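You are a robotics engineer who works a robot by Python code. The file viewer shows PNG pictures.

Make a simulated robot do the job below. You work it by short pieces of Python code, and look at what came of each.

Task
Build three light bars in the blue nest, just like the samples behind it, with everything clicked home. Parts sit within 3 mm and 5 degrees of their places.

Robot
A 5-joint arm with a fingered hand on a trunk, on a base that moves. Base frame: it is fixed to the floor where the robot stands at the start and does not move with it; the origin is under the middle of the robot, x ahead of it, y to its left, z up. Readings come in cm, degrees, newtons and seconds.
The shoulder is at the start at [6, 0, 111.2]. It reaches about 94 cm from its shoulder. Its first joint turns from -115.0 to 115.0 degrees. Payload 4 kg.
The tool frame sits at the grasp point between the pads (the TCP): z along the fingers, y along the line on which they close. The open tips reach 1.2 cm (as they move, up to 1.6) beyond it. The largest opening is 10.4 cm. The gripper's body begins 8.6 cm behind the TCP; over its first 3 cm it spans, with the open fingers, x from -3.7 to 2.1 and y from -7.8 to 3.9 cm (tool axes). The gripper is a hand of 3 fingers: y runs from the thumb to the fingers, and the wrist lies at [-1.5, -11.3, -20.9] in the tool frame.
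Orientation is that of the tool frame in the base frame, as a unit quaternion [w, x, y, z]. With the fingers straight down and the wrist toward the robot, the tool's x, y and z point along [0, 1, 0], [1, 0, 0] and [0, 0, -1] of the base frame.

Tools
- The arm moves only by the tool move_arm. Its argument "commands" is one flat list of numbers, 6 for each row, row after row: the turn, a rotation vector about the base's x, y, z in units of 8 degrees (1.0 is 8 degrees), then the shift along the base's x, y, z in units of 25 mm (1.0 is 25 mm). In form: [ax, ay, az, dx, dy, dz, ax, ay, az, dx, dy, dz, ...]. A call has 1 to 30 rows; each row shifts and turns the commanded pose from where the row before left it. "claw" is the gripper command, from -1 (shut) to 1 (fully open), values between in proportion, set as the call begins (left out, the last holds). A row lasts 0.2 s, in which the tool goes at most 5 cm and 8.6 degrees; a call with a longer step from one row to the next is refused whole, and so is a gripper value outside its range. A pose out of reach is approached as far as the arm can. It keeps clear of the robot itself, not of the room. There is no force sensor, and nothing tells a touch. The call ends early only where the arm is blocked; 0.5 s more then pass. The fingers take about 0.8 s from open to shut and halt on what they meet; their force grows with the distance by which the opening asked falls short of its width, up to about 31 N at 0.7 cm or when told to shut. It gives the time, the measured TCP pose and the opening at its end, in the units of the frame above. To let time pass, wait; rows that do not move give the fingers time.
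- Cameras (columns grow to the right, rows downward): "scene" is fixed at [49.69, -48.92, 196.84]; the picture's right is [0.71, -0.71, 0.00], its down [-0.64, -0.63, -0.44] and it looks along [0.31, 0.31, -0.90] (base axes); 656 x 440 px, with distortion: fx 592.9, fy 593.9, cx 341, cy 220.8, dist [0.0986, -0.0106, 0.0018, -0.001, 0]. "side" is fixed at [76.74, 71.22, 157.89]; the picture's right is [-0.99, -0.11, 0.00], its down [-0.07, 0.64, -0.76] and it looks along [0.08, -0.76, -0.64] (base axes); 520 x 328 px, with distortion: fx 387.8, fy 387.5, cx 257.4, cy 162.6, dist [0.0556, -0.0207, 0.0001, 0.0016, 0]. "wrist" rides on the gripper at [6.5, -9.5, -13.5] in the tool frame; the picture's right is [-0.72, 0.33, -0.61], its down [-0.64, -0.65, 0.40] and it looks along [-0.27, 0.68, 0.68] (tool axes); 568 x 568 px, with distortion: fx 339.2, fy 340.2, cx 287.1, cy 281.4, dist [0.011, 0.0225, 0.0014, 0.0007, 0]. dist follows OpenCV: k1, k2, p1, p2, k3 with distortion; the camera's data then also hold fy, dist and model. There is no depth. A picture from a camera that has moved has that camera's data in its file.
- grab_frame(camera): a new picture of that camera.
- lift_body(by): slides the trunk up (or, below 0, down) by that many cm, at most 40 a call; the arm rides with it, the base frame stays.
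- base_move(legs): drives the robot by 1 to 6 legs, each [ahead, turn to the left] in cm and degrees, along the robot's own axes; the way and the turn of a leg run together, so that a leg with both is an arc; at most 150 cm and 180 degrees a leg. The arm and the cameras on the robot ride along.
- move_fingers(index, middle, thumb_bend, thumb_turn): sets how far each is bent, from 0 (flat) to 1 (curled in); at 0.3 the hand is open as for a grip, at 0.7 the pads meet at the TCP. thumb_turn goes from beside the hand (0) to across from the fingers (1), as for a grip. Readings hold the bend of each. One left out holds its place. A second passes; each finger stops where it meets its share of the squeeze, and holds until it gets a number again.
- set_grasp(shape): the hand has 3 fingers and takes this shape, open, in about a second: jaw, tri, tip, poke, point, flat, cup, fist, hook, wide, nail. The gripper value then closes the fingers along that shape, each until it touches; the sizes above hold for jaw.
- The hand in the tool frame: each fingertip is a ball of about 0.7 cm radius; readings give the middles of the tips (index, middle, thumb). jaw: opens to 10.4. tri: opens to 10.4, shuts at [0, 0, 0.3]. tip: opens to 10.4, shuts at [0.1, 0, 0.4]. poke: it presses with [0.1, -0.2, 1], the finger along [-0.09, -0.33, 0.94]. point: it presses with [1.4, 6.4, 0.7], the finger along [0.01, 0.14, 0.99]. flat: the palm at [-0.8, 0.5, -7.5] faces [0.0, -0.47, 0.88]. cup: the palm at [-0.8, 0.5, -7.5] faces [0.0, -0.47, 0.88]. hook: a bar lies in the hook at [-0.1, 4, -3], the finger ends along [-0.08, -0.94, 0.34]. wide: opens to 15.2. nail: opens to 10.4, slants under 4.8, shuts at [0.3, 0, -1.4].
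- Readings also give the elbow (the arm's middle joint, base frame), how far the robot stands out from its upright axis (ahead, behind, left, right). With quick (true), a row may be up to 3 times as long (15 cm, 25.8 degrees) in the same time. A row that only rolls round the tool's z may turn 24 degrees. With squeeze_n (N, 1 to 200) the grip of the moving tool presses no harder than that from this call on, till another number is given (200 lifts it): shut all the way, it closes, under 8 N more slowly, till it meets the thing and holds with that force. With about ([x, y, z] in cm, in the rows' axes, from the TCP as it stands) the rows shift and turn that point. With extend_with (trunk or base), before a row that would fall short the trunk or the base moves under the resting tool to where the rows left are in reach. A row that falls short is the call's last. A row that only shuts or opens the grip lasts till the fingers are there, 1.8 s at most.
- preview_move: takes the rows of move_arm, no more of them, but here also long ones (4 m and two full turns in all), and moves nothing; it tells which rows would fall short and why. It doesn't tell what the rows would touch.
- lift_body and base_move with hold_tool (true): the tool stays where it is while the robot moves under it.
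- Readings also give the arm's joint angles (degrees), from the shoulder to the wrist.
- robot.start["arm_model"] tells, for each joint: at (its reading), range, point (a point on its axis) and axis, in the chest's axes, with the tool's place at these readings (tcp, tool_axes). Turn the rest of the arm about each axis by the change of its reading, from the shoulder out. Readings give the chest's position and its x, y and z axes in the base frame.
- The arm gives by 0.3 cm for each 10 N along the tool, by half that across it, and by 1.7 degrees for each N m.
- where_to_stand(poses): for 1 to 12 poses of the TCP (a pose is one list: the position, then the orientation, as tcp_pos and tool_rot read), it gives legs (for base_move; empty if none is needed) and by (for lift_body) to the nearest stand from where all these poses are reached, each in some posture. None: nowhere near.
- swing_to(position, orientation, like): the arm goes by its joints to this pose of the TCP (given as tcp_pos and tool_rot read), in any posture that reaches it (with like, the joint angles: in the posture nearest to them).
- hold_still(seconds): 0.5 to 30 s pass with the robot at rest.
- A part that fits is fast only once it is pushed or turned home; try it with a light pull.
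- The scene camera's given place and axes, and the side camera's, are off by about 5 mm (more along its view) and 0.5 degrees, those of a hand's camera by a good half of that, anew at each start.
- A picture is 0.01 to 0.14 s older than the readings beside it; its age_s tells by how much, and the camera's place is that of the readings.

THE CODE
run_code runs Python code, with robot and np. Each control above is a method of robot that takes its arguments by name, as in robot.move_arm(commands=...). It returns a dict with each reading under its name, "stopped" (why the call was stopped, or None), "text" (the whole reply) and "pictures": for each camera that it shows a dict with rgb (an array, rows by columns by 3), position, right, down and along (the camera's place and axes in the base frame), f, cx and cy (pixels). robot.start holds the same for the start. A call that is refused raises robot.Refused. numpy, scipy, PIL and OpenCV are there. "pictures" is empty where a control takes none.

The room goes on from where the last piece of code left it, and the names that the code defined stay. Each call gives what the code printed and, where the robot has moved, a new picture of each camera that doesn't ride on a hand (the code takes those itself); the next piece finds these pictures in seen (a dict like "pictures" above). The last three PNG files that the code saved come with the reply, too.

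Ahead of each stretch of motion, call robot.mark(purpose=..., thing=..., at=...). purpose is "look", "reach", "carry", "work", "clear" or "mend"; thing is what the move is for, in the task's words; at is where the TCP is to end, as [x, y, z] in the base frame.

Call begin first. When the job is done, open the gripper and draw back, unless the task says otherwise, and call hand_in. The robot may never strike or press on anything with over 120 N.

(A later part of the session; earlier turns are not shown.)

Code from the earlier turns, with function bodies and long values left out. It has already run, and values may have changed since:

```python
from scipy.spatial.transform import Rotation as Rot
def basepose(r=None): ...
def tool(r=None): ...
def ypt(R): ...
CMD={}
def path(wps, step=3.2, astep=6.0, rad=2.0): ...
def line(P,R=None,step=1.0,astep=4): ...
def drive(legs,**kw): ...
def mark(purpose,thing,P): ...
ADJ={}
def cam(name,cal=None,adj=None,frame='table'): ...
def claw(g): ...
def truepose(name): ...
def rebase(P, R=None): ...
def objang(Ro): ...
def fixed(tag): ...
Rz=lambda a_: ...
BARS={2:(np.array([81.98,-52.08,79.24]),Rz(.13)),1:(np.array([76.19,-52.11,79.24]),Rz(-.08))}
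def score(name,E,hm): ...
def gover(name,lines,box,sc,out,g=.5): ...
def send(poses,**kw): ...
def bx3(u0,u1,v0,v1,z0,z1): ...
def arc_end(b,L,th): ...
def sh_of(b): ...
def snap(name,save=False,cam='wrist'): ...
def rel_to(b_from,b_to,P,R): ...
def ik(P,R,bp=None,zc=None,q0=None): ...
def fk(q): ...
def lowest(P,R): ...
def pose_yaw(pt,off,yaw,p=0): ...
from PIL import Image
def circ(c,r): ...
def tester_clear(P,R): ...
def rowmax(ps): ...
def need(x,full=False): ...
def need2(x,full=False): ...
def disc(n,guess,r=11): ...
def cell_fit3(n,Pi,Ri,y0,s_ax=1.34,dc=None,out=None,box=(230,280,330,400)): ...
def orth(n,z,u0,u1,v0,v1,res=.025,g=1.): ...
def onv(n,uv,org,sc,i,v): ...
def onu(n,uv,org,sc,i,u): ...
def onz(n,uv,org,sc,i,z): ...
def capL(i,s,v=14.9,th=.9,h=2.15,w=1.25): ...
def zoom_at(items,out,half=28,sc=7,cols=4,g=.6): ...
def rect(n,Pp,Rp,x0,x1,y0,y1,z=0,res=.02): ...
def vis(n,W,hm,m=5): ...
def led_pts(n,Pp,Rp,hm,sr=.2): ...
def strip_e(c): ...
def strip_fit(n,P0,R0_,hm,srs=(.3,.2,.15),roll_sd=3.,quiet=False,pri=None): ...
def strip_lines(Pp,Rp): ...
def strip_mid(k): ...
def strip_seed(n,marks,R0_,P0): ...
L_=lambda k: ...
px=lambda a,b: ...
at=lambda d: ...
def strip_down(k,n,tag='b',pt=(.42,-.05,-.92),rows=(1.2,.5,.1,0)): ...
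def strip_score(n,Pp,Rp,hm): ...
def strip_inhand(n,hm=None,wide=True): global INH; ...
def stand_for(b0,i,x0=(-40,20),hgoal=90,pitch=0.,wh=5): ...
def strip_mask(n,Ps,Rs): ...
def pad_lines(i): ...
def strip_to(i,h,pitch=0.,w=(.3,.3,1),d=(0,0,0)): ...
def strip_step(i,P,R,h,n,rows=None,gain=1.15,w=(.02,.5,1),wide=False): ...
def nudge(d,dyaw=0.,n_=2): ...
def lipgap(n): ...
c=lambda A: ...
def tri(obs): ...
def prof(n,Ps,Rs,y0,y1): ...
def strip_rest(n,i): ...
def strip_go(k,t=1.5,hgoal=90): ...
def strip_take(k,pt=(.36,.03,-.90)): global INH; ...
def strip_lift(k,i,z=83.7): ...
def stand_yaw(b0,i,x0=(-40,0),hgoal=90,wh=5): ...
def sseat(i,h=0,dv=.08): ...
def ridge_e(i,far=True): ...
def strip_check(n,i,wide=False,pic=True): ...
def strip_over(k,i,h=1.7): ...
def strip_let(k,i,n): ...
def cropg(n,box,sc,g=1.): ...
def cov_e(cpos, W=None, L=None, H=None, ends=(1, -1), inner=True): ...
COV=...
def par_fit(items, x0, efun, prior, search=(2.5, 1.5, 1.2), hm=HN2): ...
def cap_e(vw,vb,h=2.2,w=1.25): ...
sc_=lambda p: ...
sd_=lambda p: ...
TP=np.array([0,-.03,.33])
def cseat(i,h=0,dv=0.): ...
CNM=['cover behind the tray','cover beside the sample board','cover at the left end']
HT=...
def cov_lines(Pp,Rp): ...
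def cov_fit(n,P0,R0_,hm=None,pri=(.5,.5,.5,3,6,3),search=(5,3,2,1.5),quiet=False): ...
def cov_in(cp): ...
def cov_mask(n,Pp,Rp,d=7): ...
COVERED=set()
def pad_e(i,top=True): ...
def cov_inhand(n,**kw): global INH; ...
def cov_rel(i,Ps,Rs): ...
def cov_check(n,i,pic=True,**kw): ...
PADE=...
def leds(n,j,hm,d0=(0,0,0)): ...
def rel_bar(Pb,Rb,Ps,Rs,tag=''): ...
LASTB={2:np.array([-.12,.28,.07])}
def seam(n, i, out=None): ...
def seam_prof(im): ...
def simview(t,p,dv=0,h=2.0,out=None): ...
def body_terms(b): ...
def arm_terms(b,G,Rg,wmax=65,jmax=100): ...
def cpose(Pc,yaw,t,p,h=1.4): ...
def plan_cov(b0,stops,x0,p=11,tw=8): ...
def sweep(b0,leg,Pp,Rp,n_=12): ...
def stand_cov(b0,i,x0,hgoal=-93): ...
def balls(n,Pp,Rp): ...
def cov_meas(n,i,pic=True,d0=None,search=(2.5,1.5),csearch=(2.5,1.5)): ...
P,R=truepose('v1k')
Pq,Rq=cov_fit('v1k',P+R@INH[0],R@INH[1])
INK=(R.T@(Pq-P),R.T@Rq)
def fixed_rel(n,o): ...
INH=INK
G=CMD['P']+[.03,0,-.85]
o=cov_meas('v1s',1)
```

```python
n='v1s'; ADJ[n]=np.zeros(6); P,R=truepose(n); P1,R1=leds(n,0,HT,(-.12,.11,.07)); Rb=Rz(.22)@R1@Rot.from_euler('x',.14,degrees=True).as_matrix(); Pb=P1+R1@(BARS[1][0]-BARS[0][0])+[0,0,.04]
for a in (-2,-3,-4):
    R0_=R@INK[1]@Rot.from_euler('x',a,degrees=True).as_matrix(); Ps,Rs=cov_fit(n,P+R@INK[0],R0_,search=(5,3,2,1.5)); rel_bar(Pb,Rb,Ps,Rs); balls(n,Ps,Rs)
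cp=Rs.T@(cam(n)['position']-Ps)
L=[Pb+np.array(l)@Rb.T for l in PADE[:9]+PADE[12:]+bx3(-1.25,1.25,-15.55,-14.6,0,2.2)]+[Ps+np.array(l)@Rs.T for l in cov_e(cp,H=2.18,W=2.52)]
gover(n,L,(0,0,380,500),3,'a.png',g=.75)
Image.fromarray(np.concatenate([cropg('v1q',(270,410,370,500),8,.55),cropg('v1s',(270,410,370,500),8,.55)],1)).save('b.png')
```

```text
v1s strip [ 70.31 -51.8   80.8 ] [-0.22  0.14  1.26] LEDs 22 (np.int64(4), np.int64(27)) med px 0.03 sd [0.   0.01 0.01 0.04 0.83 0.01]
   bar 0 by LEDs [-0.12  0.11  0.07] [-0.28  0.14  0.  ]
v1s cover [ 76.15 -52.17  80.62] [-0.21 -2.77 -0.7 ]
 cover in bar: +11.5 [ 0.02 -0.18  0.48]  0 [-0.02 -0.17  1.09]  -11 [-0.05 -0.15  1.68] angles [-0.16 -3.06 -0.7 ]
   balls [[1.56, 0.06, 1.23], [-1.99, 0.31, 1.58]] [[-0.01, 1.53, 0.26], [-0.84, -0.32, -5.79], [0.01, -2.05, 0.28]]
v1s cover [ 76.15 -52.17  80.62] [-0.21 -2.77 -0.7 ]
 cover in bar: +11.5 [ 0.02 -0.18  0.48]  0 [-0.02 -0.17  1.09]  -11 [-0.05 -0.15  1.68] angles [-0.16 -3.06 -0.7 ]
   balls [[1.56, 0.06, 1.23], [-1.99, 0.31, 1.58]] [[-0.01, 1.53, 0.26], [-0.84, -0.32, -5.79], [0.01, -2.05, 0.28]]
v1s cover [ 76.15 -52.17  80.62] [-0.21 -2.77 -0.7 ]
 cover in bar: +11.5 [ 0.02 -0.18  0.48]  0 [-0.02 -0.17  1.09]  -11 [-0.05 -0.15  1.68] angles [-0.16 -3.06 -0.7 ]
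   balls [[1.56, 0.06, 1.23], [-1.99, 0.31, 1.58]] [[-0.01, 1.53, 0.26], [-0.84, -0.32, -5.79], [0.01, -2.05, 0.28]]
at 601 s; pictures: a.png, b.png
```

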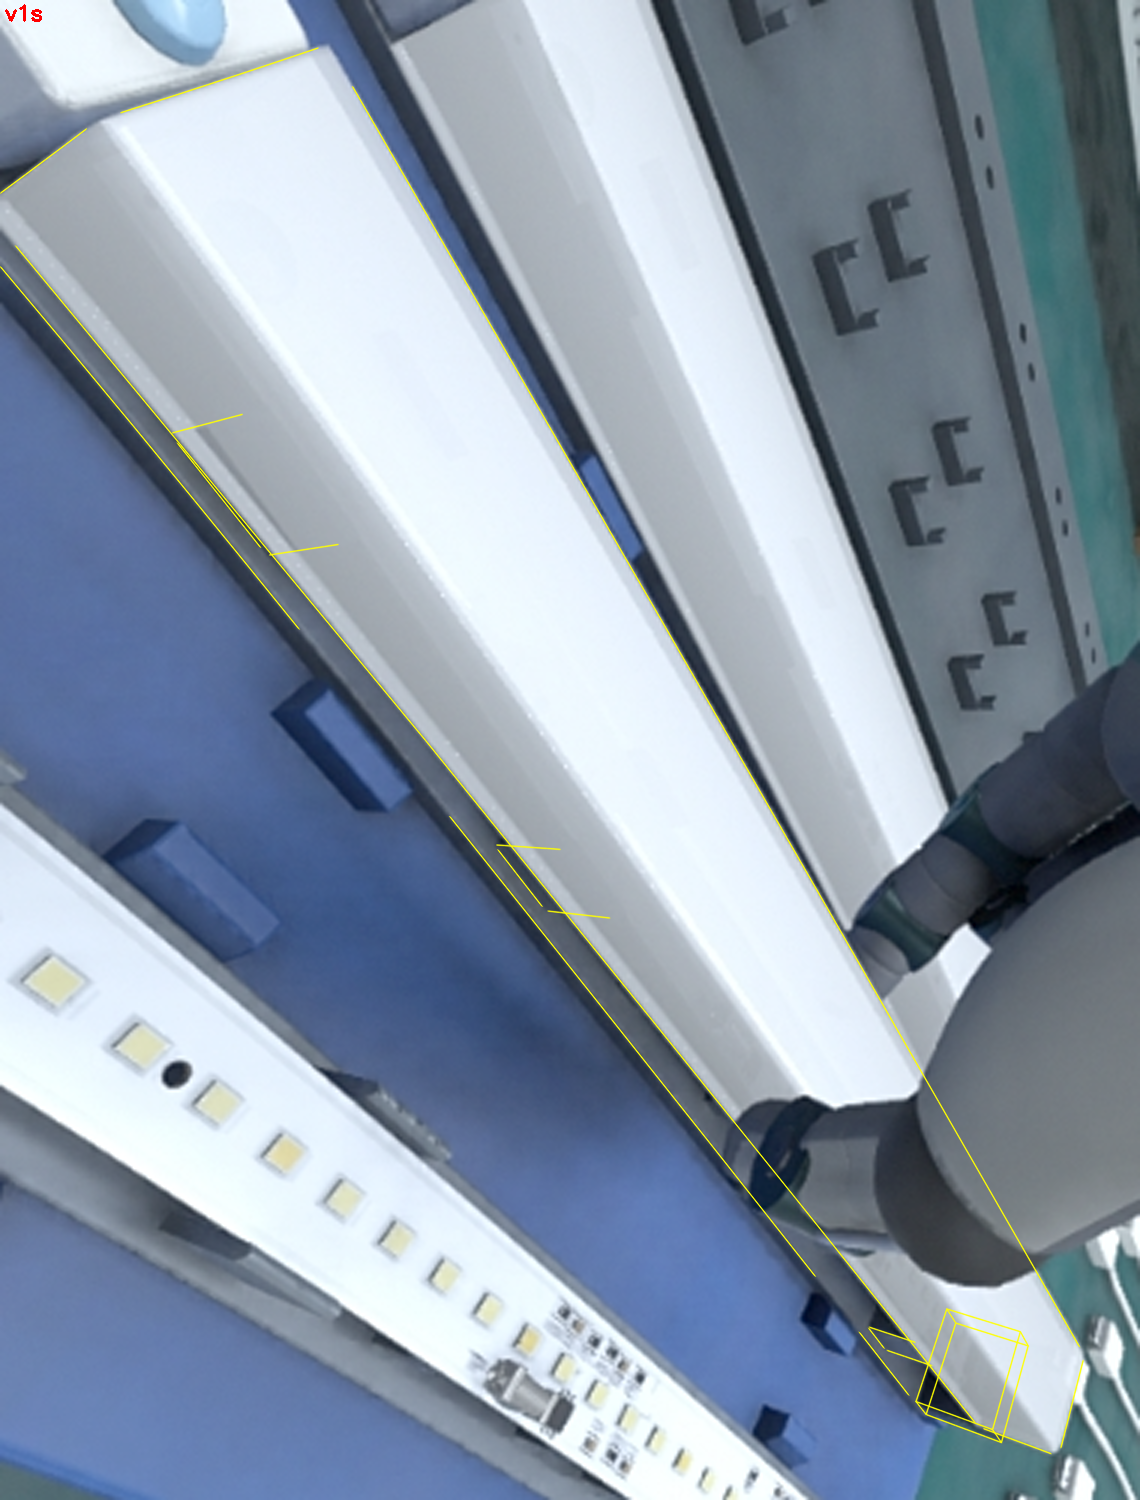

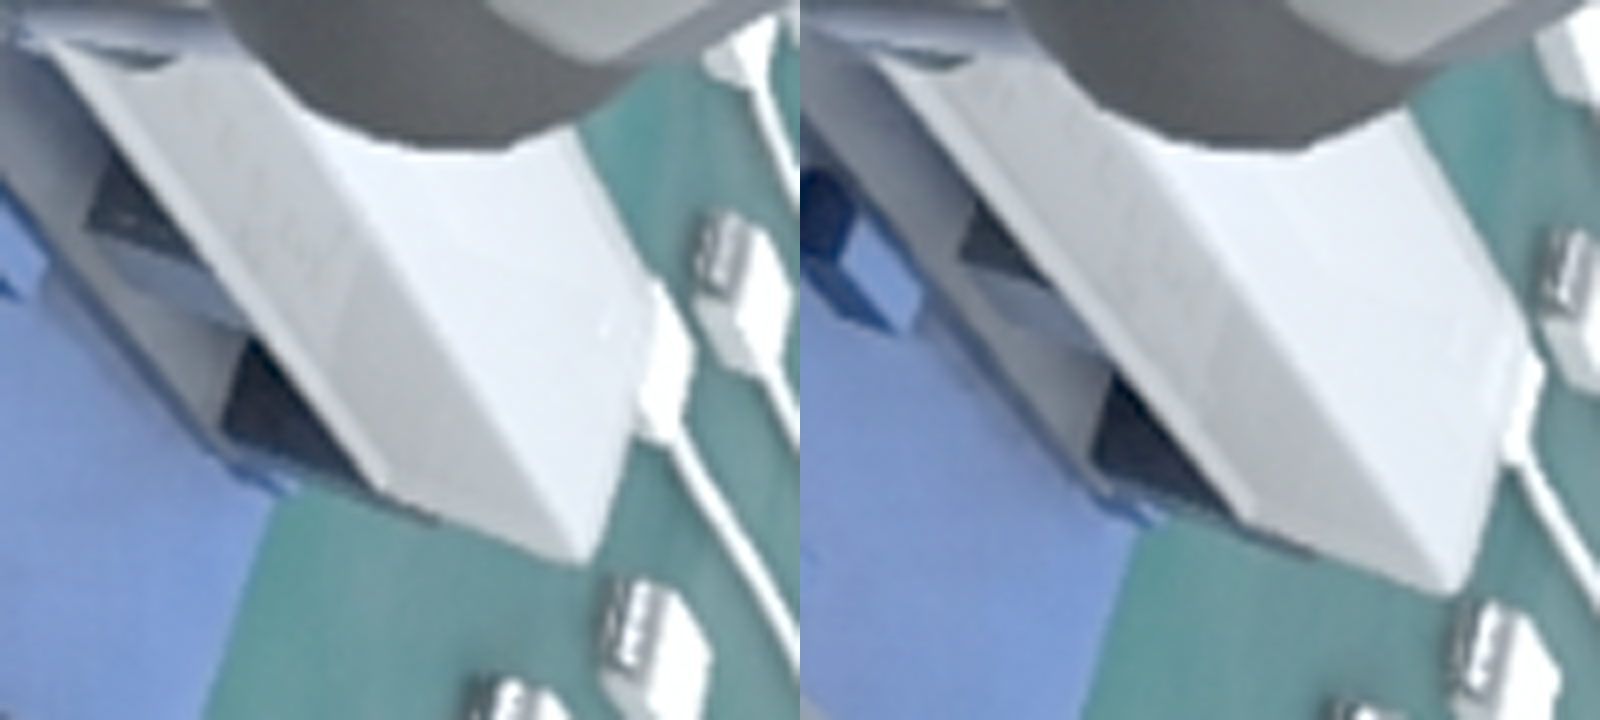

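```python
INH=(R.T@(Ps-P),R.T@Rs)
mark('work','cover on the middle bar: slide in and press home',CMD['P']+[0,.2,-1.1])
r=send([(CMD['P']+[.02,.12,.03],CMD['R']),(CMD['P']+[.04,.24,0],CMD['R']),(CMD['P']+[.04,.24,-.1],CMD['R'])]); snap('v1t')
def cov_wide(n,i,pitches=(0,1.5,3,-1.5),pic=True):
    global INH
    ADJ[n]=np.zeros(6); P,R=truepose(n)
    if i>0 and i-1 not in COVERED:
        P1,R1=leds(n,i-1,HT,(-.1,.11,.05)); Rb=Rz(.22)@R1@Rot.from_euler('x',.14,degrees=True).as_matrix(); Pb=P1+R1@(BARS[i][0]-BARS[i-1][0])+[0,0,.04]
    else: Pb,Rb=BARS[i][0]+LASTB[i],BARS[i][1]
    res=[]
    for a in pitches:
        Ps,Rs=cov_fit(n,P+R@INH[0],R@INH[1]@Rot.from_euler('x',a,degrees=True).as_matrix(),search=(5,3,2,1.5),quiet=True); cp=Rs.T@(cam(n)['position']-Ps)
        res.append((score(n,[Ps+np.array(l)@Rs.T for l in cov_e(cp,H=2.18,W=2.52)+cov_in(cp)],HT),Ps,Rs))
    print([round(x[0],1) for x in res]); _,Ps,Rs=max(res,key=lambda x:x[0]); INH=(R.T@(Ps-P),R.T@Rs); rel_bar(Pb,Rb,Ps,Rs); balls(n,Ps,Rs); cp=Rs.T@(cam(n)['position']-Ps)
    if pic: gover(n,[Pb+np.array(l)@Rb.T for l in PADE[12:]]+[Ps+np.array(l)@Rs.T for l in cov_e(cp,H=2.18,W=2.52)],(0,0,380,500),3,'a.png',g=.75)
    return Pb,Rb,Ps,Rs
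o=cov_wide('v1t',1)
```

```text
t=602.2 P=[ 76.14 -51.66  81.87] ypt=[ -1.3 -30.9   6. ] err=[-0.16 -0.16 -0.11] gap=2.36 base=[ 33.8   -5.31 -93.33] zc=111.24 stop=None
v1t strip [ 70.32 -51.83  80.66] [-0.18  0.1   1.17] LEDs 22 (np.int64(4), np.int64(27)) med px 0.03 sd [0.   0.01 0.01 0.04 0.81 0.01]
   bar 0 by LEDs [-0.1   0.07 -0.07] [-0.24  0.1   0.  ]
[np.float64(24.7), np.float64(24.7), np.float64(23.5), np.float64(22.9)]
 cover in bar: +11.5 [-0.03 -0.05  0.48]  0 [-0.01 -0.04  0.95]  -11 [ 0.01 -0.03  1.39] angles [ 0.1  -2.31 -0.04]
   balls [[1.56, 0.06, 1.1], [-1.97, 0.32, 1.54]] [[0.0, 1.56, 0.42], [-0.84, -0.32, -5.79], [-0.06, -2.01, 0.32]]
at 602 s; pictures: scene, side, a.png
```

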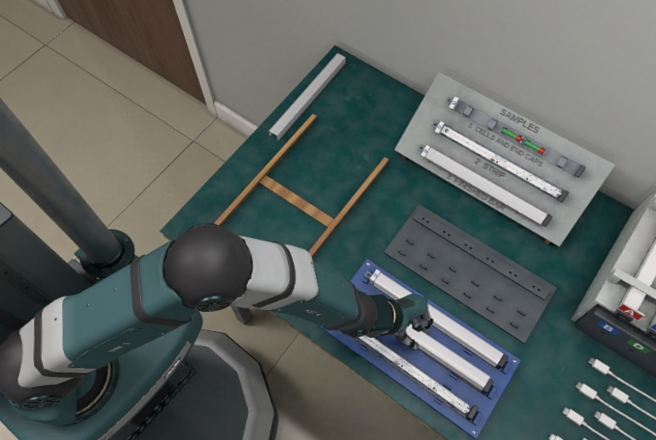

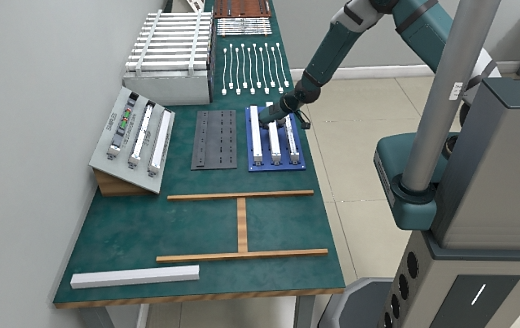

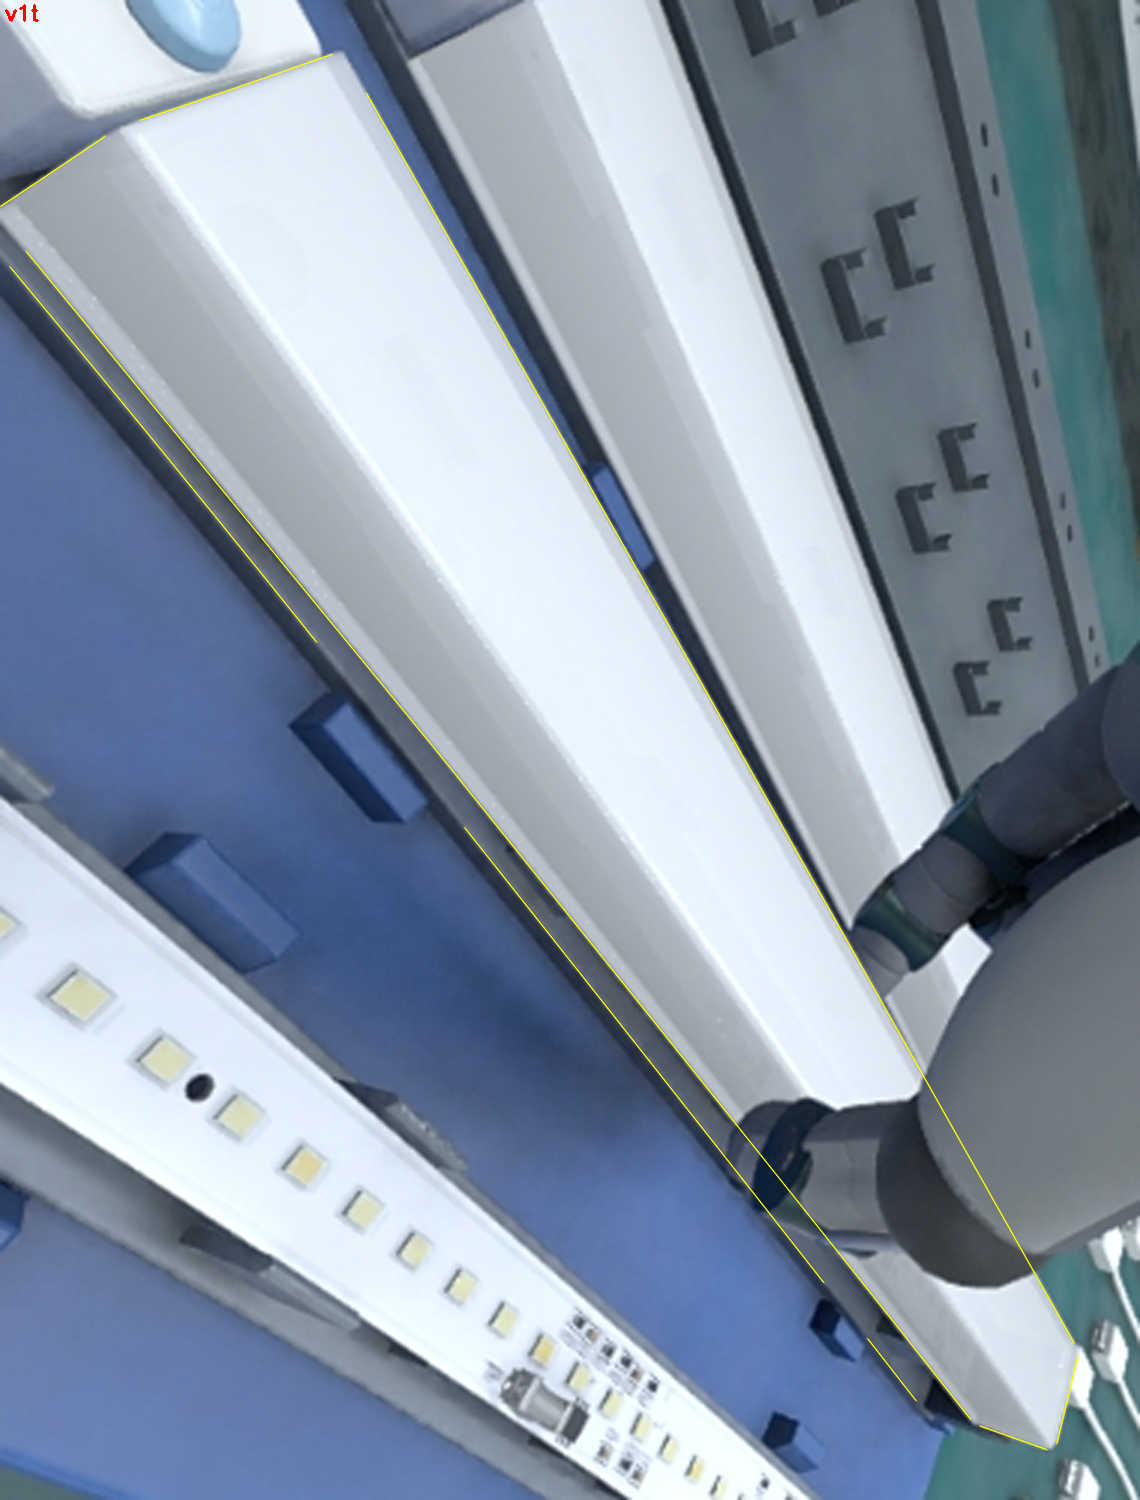

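```python
r=send(line(CMD['P']+[.03,-.06,-1.45],step=.3),squeeze_n=22,claw=-1); snap('v1u'); o=cov_wide('v1u',1,pitches=(2.3,1.5,0))
def seam2(n,Pb,Rb):
    Rw=Rb@np.array([[0,0,-1],[0,1,0],[1,0,0]]).astype(float); im,X,Y=rect(n,Pb+Rb@[-1.3,0,0],Rw,-1,5,-16,16,0,.02); return im
im=seam2('v1u',*o[:2]); seam_prof(im); Image.fromarray(np.clip(im[::-1,::-1],0,255).astype(np.uint8)).save('b.png')
```

```text
t=603.4 P=[ 76.16 -51.73  80.96] ypt=[ -1.5 -31.1   5.6] err=[-0.16 -0.18  0.43] gap=2.03 base=[ 33.73  -5.15 -93.32] zc=111.19 stop=None
v1u strip [ 70.34 -51.87  80.69] [-0.2   0.11  1.11] LEDs 23 (np.int64(3), np.int64(27)) med px 0.03 sd [0.   0.01 0.01 0.03 0.7  0.01]
   bar 0 by LEDs [-0.09  0.03 -0.04] [-0.26  0.11  0.  ]
[np.float64(24.6), np.float64(24.6), np.float64(17.8)]
 cover in bar: +11.5 [-0.05 -0.    0.01]  0 [-0.01 -0.    0.  ]  -11 [ 0.02 -0.   -0.  ] angles [0.19 0.02 1.95]
   balls [[1.6, 0.12, 1.06], [-1.8, 0.34, 1.41]] [[0.08, 1.59, 0.41], [-0.84, -0.32, -5.79], [-0.06, -1.83, 0.28]]
[(12.5, -0.44, 0.02), (7, -0.42, 0.06), (3, -0.4, 0.08), (-7, -0.38, 0.12), (-12.5, -0.36, 0.14)]
at 603 s; pictures: scene, side, a.png, b.png
```

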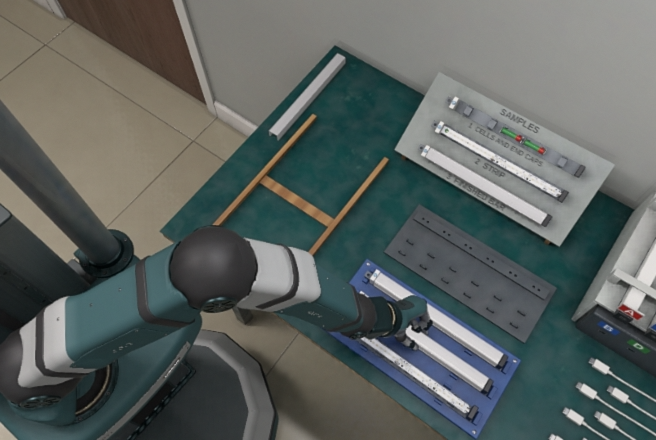

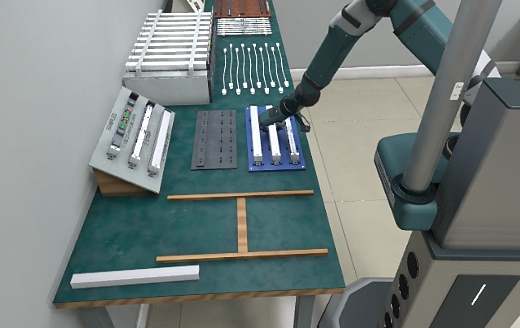

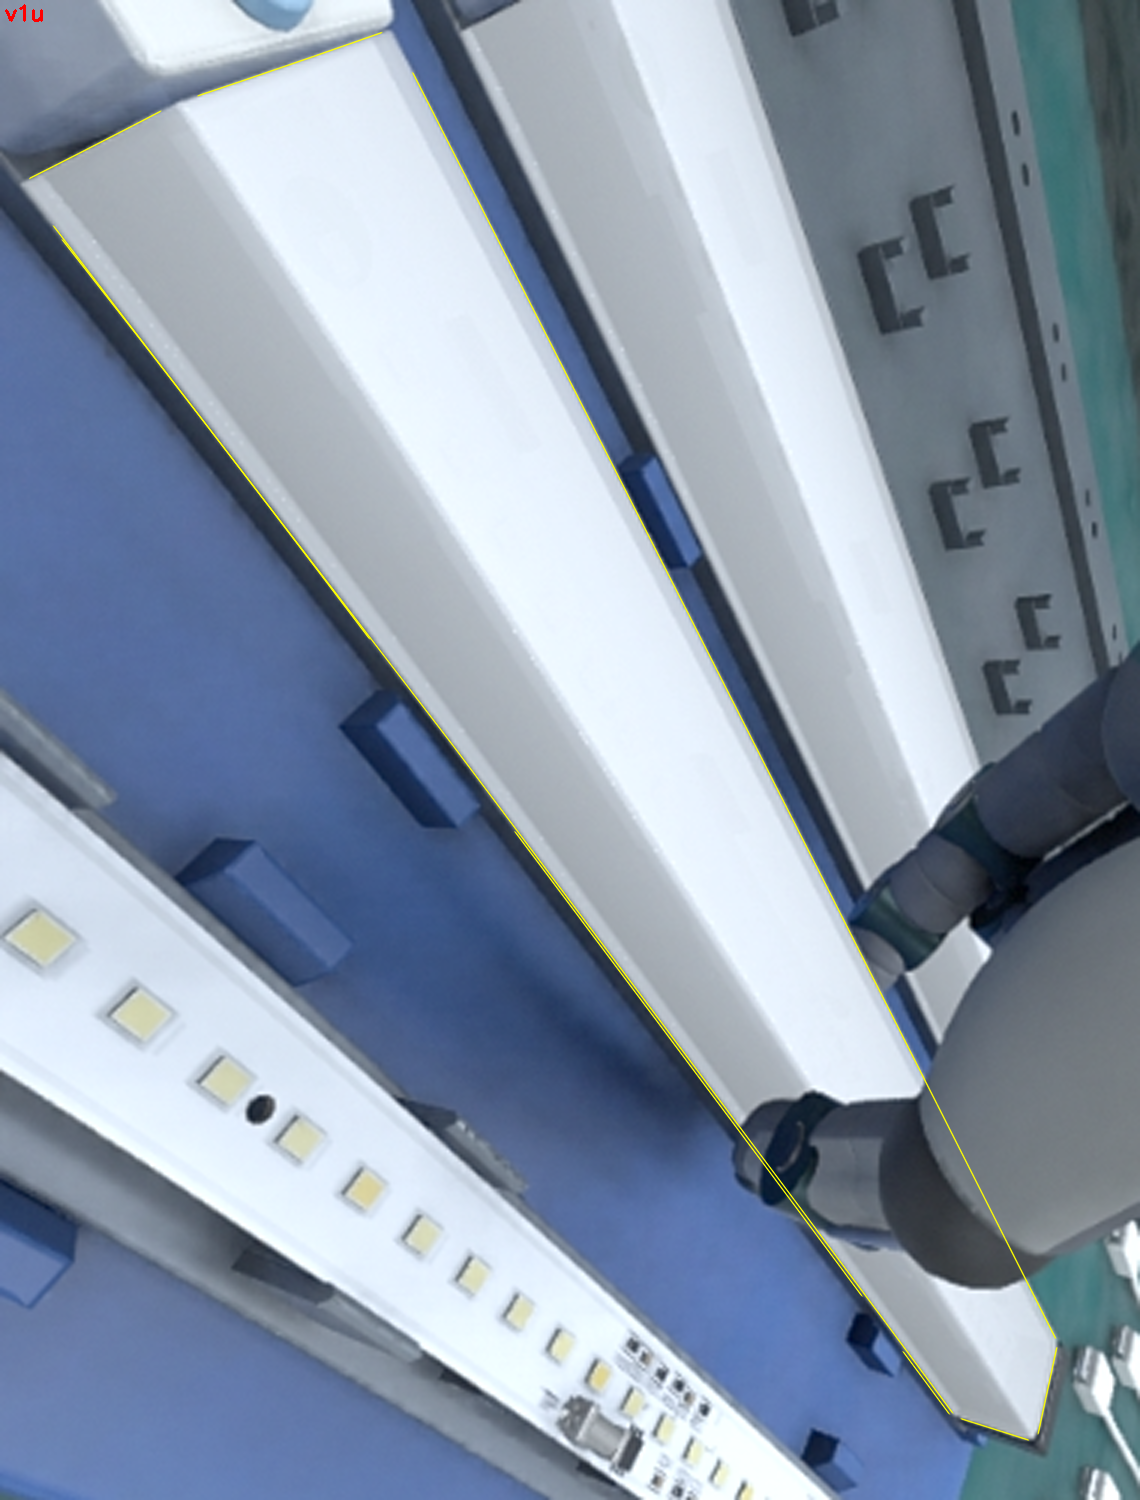

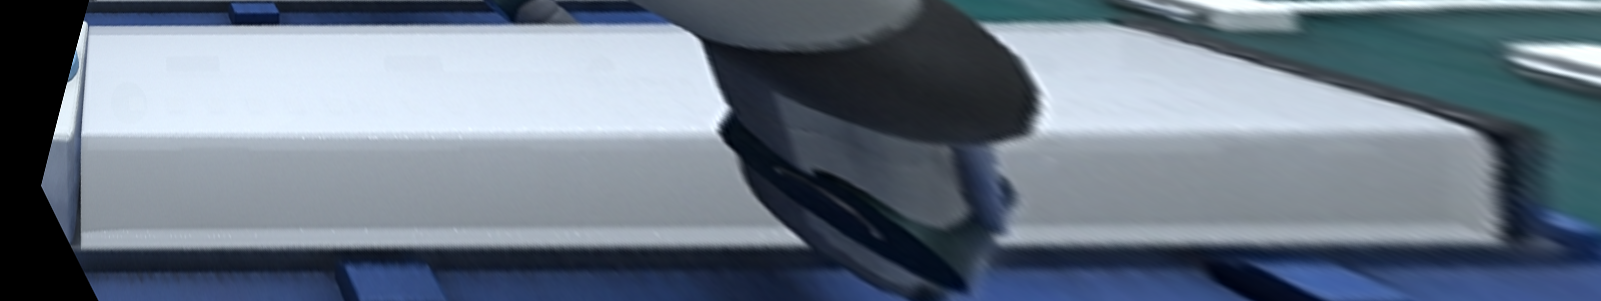

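```python
mark('work','cover on the middle bar: light pull to try the click',CMD['P']+[0,0,.85])
r=send(line(CMD['P']+[0,0,.85],step=.43)); snap('v1v'); o2=cov_wide('v1v',1,pitches=(0,),pic=False)
ims=[seam2('v1u',*o[:2]),seam2('v1v',*o2[:2])]
for im in ims: seam_prof(im)
Image.fromarray(np.clip(np.concatenate([im[::-1,::-1] for im in ims],0),0,255).astype(np.uint8)).save('b.png')
Image.fromarray(np.concatenate([cropg('v1u',(0,0,170,130),4,.8),cropg('v1v',(0,0,170,130),4,.8)],1)).save('a.png')
```

```text
t=604.3 P=[ 76.19 -51.71  81.3 ] ypt=[ -1.3 -31.    5.7] err=[-0.14 -0.15 -0.08] gap=2.02 base=[ 33.94  -5.26 -93.31] zc=111.11 stop=None
v1v strip [ 70.39 -51.89  80.7 ] [-0.12  0.06  1.32] LEDs 23 (np.int64(3), np.int64(27)) med px 0.05 sd [0.   0.01 0.01 0.03 0.74 0.01]
   bar 0 by LEDs [-0.03  0.02 -0.03] [-0.18  0.06  0.  ]
[np.float64(24.5)]
 cover in bar: +11.5 [-0.03  0.    0.1 ]  0 [-0.03  0.01  0.21]  -11 [-0.02  0.01  0.31] angles [ 0.02 -0.52  3.35]
   balls [[1.55, 0.12, 1.2], [-1.8, 0.29, 1.49]] [[0.08, 1.59, 0.41], [-0.84, -0.32, -5.79], [-0.09, -1.77, 0.28]]
[(12.5, -0.44, 0.02), (7, -0.42, 0.06), (3, -0.4, 0.08), (-7, -0.38, 0.12), (-12.5, -0.36, 0.14)]
[(12.5, -0.5, 0.18), (7, -0.48, 0.24), (3, -0.52, 0.28), (-7, -0.54, 0.36), (-12.5, -0.54, 0.42)]
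at 604 s; pictures: scene, side, b.png, a.png
```

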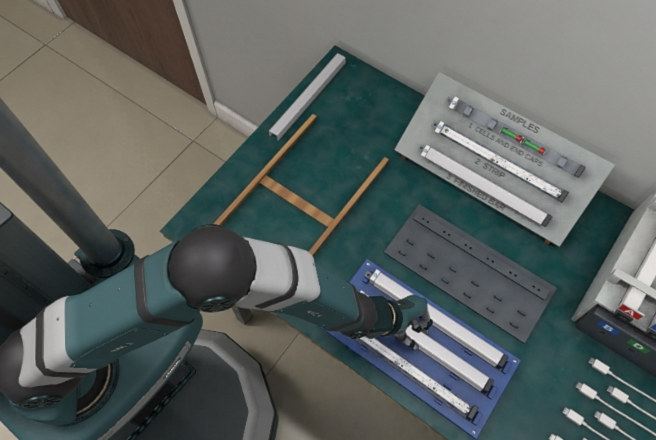

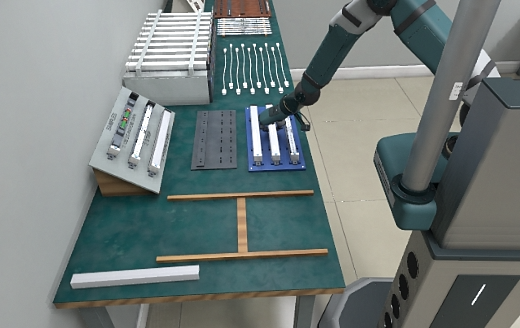

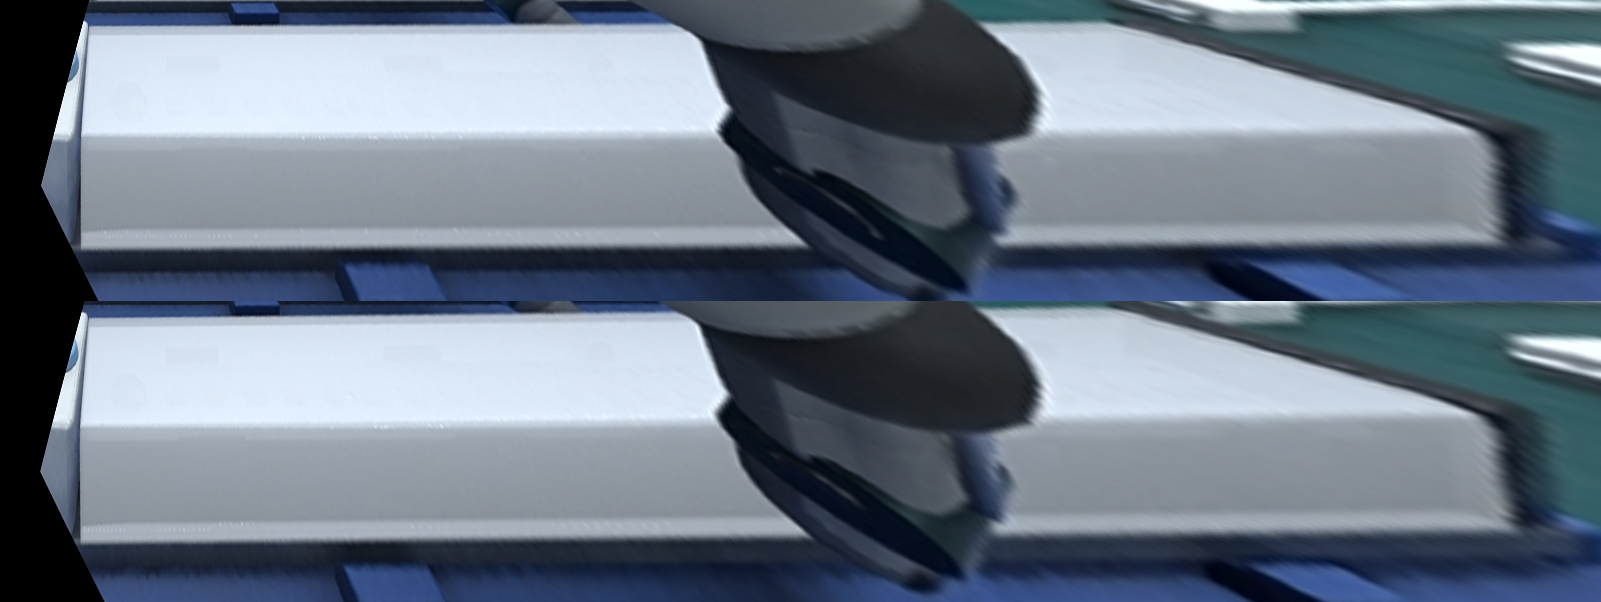

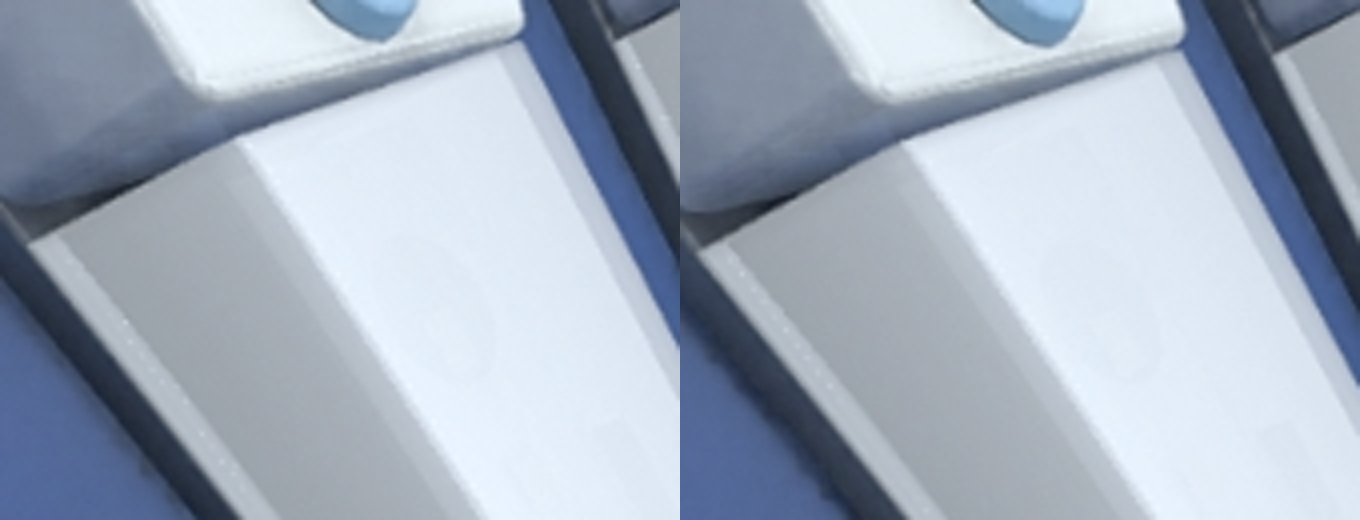

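```python
G=CMD['P']+[0,0,-.33]; Rg=CMD['R']; mark('clear',CNM[1],G+[0,0,4.2])
r=send([(G,Rg)]*2); r=send([(G,Rg)]*2,claw=claw(3.3),squeeze_n=10); print(r['fingertips'])
r=send([(G+[0,0,z_],Rg) for z_ in (.7,2.2,4.2)]); snap('v1y'); COVERED.add(1); fixed('n14')
Image.fromarray(cropg('v1y',(0,0,568,568),2)).save('a.png')
x=plan_cov(basepose(),[(COV[2][0],91.3,0),(cseat(0),1.5,0)],[-32,52,50,-47,-47],tw=20); PLAN=x
```

```text
t=604.8 P=[ 76.32 -51.7   81.23] ypt=[ -1.4 -31.1   5.6] err=[-0.01 -0.14  0.18] gap=2.02 base=[ 33.91  -5.26 -93.32] zc=111.13 stop=None
t=606.0 P=[ 76.17 -51.52  81.08] ypt=[ -1.1 -31.    5.9] err=[-0.16  0.04  0.03] gap=3.46 base=[ 33.92  -5.23 -93.3 ] zc=111.12 stop=None
[[0.11, 2.26, 0.45], [-0.79, -0.41, -4.78], [0.02, -2.54, 0.34]]
t=607.0 P=[ 76.31 -51.5   85.29] ypt=[ -1.3 -31.    5.7] err=[-0.01  0.06  0.04] gap=3.46 base=[ 33.91  -5.23 -93.32] zc=111.12 stop=None
cost 4.85
   [45.3, 52.7, [51.0, -45.5, -40.6], -31.4, 65.0, -85.0]
   [-45.0, -52.3, [33.9, -5.5, -92.9], -31.4, 42.1, -48.0]
at 607 s; pictures: scene, side, a.png
```

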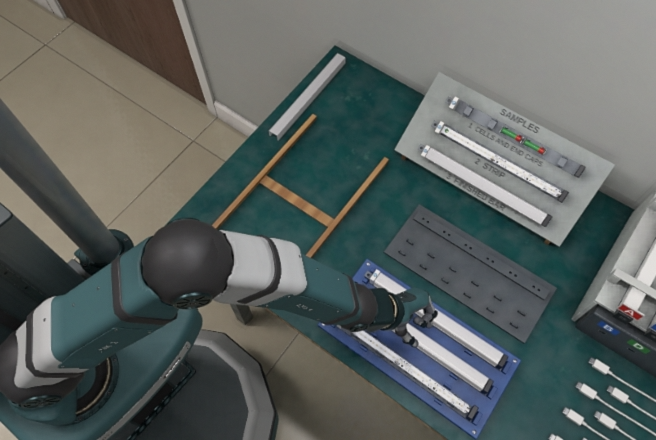

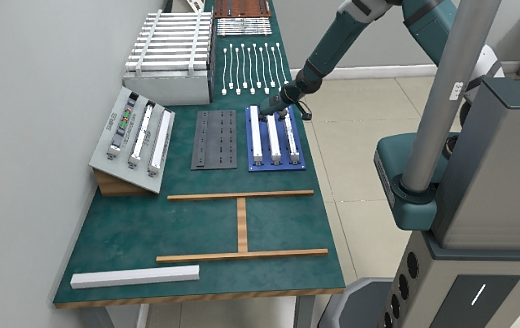

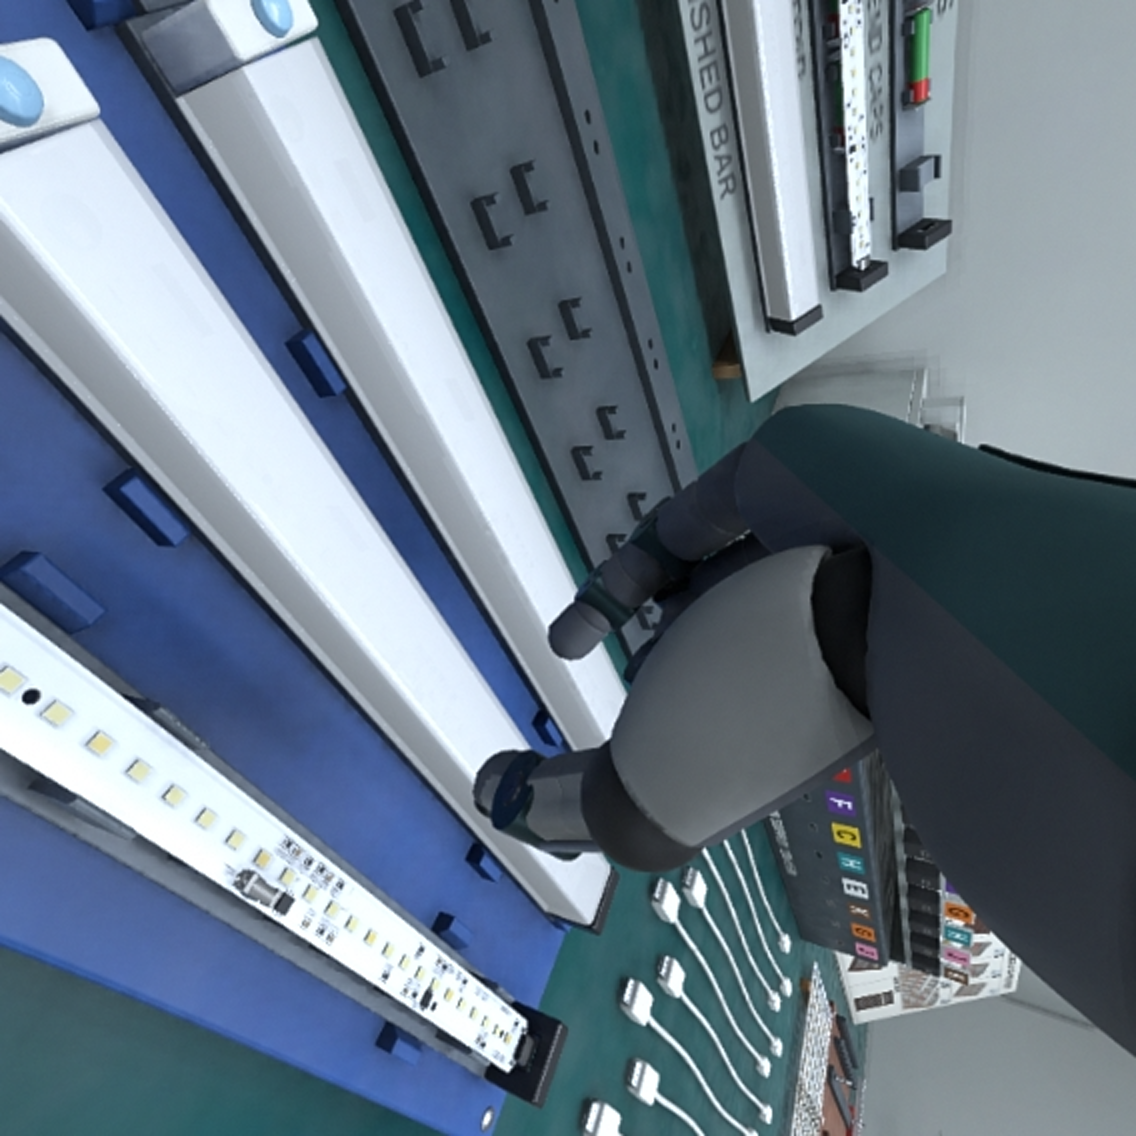

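```python
b0=basepose(); leg=PLAN[1:3]; b1=arc_end(b0,*leg); Gp,Rp_=cpose(COV[2][0],91.3,PLAN[0],11)
d=(Gp-sh_of(b1))*[1,1,0]; d/=np.linalg.norm(d); Ga=Gp-d*13; Ga[2]=85.5
Gb,Rb_=rel_to(b1,b0,Ga,Rp_); print(Ga,Gb)
for k in np.linspace(0,1,7): print(rel_to(b0,arc_end(b0,*(leg*k)),Gb,Rb_)[0].round(1),end=' ')
mark('reach',CNM[2],Gp)
ps=path([([88,-37,85.8],-31,9),(Gb,PLAN[0],11)],step=4.6,astep=7,rad=16); print(len(ps),rowmax(ps))
r=send(ps,claw=claw(3.9)); r=drive([leg]); print(r['text'][-40:])
```

```text
[102.94  -5.39  85.5 ] [ 97.25 -22.25  85.5 ]
[ 97.2 -22.2  85.5] [ 99.2 -19.9  85.5] [100.9 -17.3  85.5] [102.1 -14.5  85.5] [102.8 -11.5  85.5] [103.1  -8.5  85.5] [102.9  -5.4  85.5] 9 (np.float64(4.96), np.float64(4.51))
t=609.3 P=[ 97.12 -22.22  85.64] ypt=[ 39.  -31.5  11.2] err=[-0.12  0.03  0.14] gap=3.91 base=[ 33.92  -5.23 -93.32] zc=111.12 stop=None
t=612.5 P=[102.52  -4.92  85.64] ypt=[ 91.2 -31.4  10.9] err=[0. 0. 0.] gap=3.91 base=[ 50.61 -44.87 -40.64] zc=111.17 stop=None
 0.855, -0.0003], [0.0001, 0.0003, 1.0]]
at 613 s; pictures: scene, side
```

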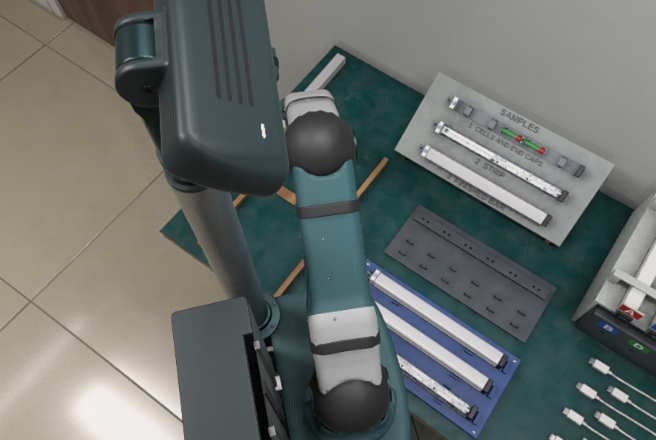

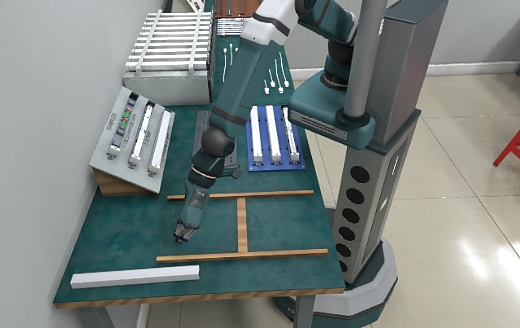

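```python
G,Rg=pose_yaw(COV[2][0]+[0,0,1.4+2.5],TP,91.27,11); e=ypt(Rg); print(G,e,ik(G,Rg))
ps=path([(G+[-2.2,-1.6,1.4],e[1],11),(G,e[1],11)],step=3.6,rad=3); print(len(ps),rowmax(ps),[round(float(lowest(*p)),1) for p in ps])
r=send(ps); snap('v2a')
Pc2,Rc2=cov_fit('v2a',*COV[2],pri=(.7,.7,.1,.3,.3,2),search=(10,6,3,2,1.5)); cp=Rc2.T@(cam('v2a')['position']-Pc2)
gover('v2a',[Pc2+np.array(l)@Rc2.T for l in cov_e(cp,H=2.18,W=2.52)+cov_in(cp)],(0,0,568,568),2,'a.png',g=.9)
```

```text
[112.46   3.46  82.12] [ 91.27 -32.04  11.  ] (array([-84.5 ,  70.59,  53.46,  15.58, -55.  ]), np.float64(7.800273203559763e-05))
5 (np.float64(0.21), np.float64(3.38)) [83.8, 83.1, 82.4, 81.4, 80.7]
t=614.0 P=[112.36   3.64  82.09] ypt=[ 91.5 -31.9  11.1] err=[-0.1   0.18 -0.03] gap=3.91 base=[ 50.6  -44.88 -40.62] zc=111.18 stop=None
v2a cover [112.6    3.28  77.89] [91.44  0.43  1.39]
at 614 s; pictures: scene, side, a.png
```

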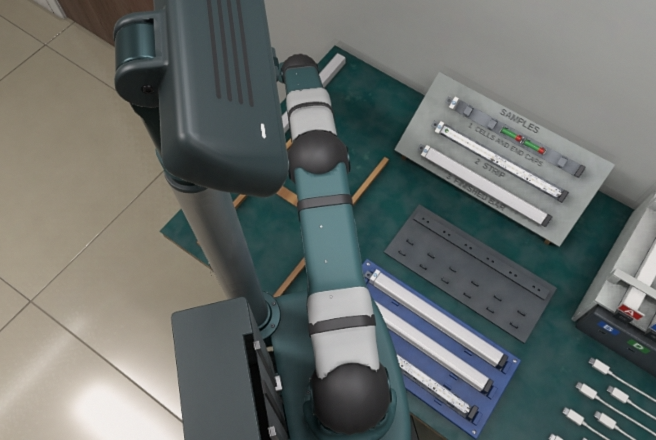

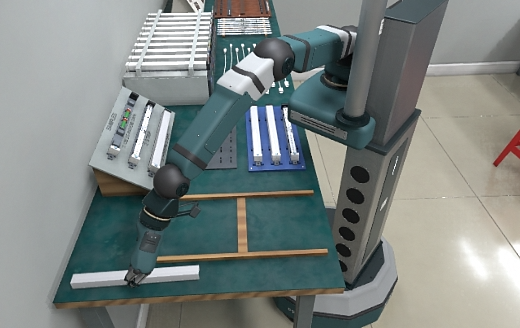

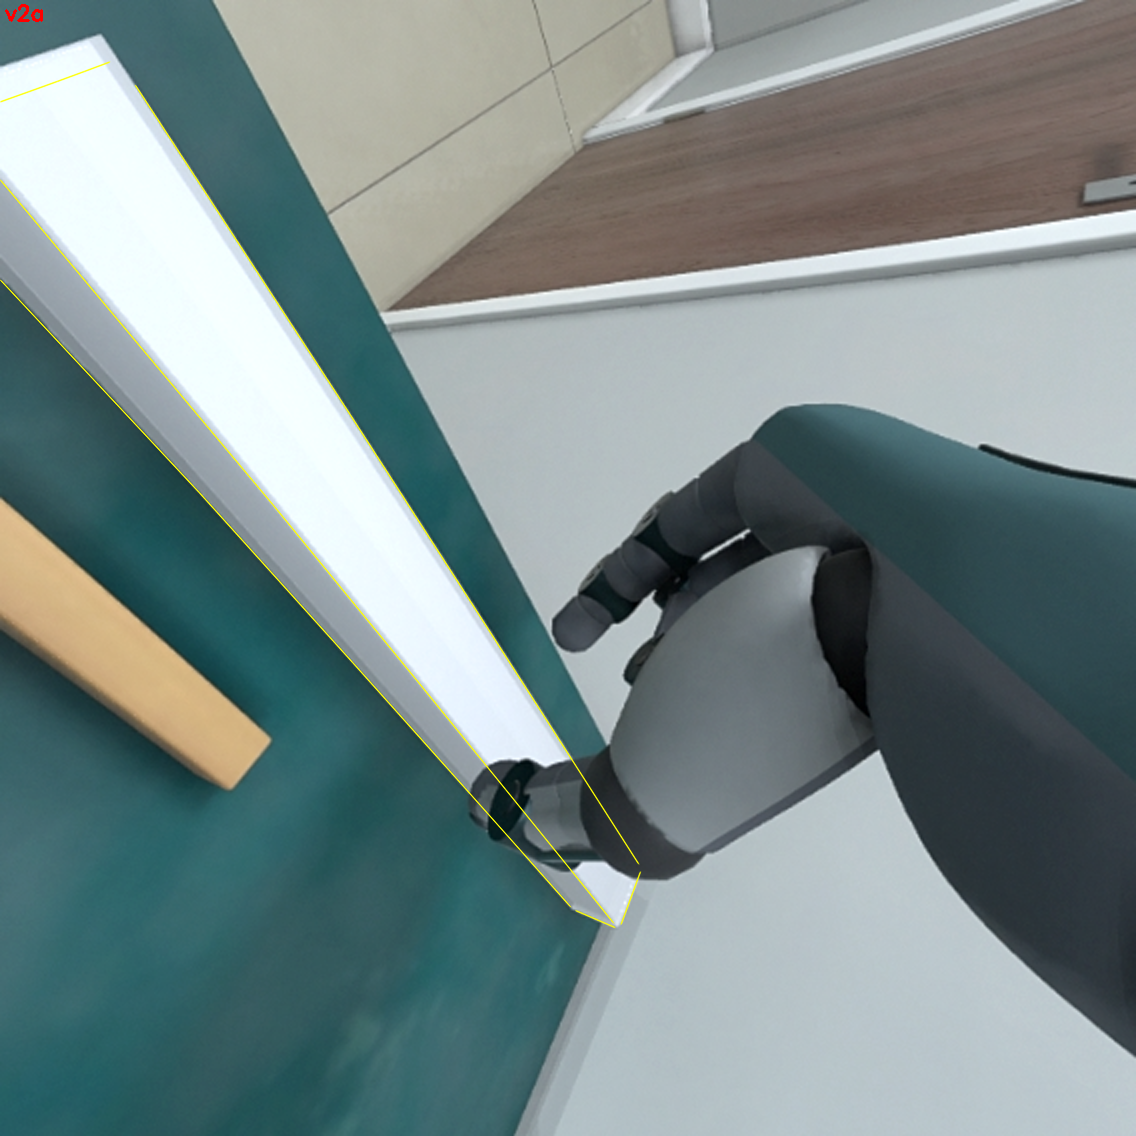

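```python
Pc2,Rc2=cov_fit('v2a',COV[2][0]-[.4,0.1,0],COV[2][1],pri=(.7,.7,.1,.3,.3,2),search=(6,3,2,1.5))
P,R=tool(); rebase(P,R); yw=objang(Rc2)[0]
G,Rg=pose_yaw(np.r_[Pc2[:2],77.93]+[0,0,1.38],TP,yw,11); print(G,ypt(Rg))
r=send([(CMD['P']+(G-CMD['P'])*k,Rg) for k in (.3,.62,.87,1)],claw=claw(3.5)); snap('v2b')
Pp,Rp=cov_fit('v2b',Pc2,Rz(yw),pri=(.7,.7,.1,.3,.3,2),search=(10,6,3,2,1.5)); balls('v2b',Pp,Rp); cp=Rp.T@(cam('v2b')['position']-Pp)
gover('v2b',[Pp+np.array(l)@Rp.T for l in cov_e(cp,H=2.18,W=2.52)+cov_in(cp)],(0,0,568,568),2,'a.png',g=.9)
```

```text
v2a cover [112.17   3.24  77.96] [91.23 -0.02  1.34]
[112.     3.33  79.58] [ 91.23 -31.8   11.  ]
t=615.0 P=[112.07   3.23  79.65] ypt=[ 91.5 -31.9  11.1] err=[ 0.08 -0.1   0.07] gap=3.7 base=[ 50.61 -44.87 -40.62] zc=111.17 stop=None
v2b cover [112.37   3.21  78.01] [91.26  0.26  3.01]
   balls [[2.29, -0.33, 1.07], [-2.73, 0.36, 1.72]] [[-0.09, 2.45, 0.45], [-0.83, -0.43, -4.72], [0.02, -2.66, 0.28]]
at 615 s; pictures: scene, side, a.png
```

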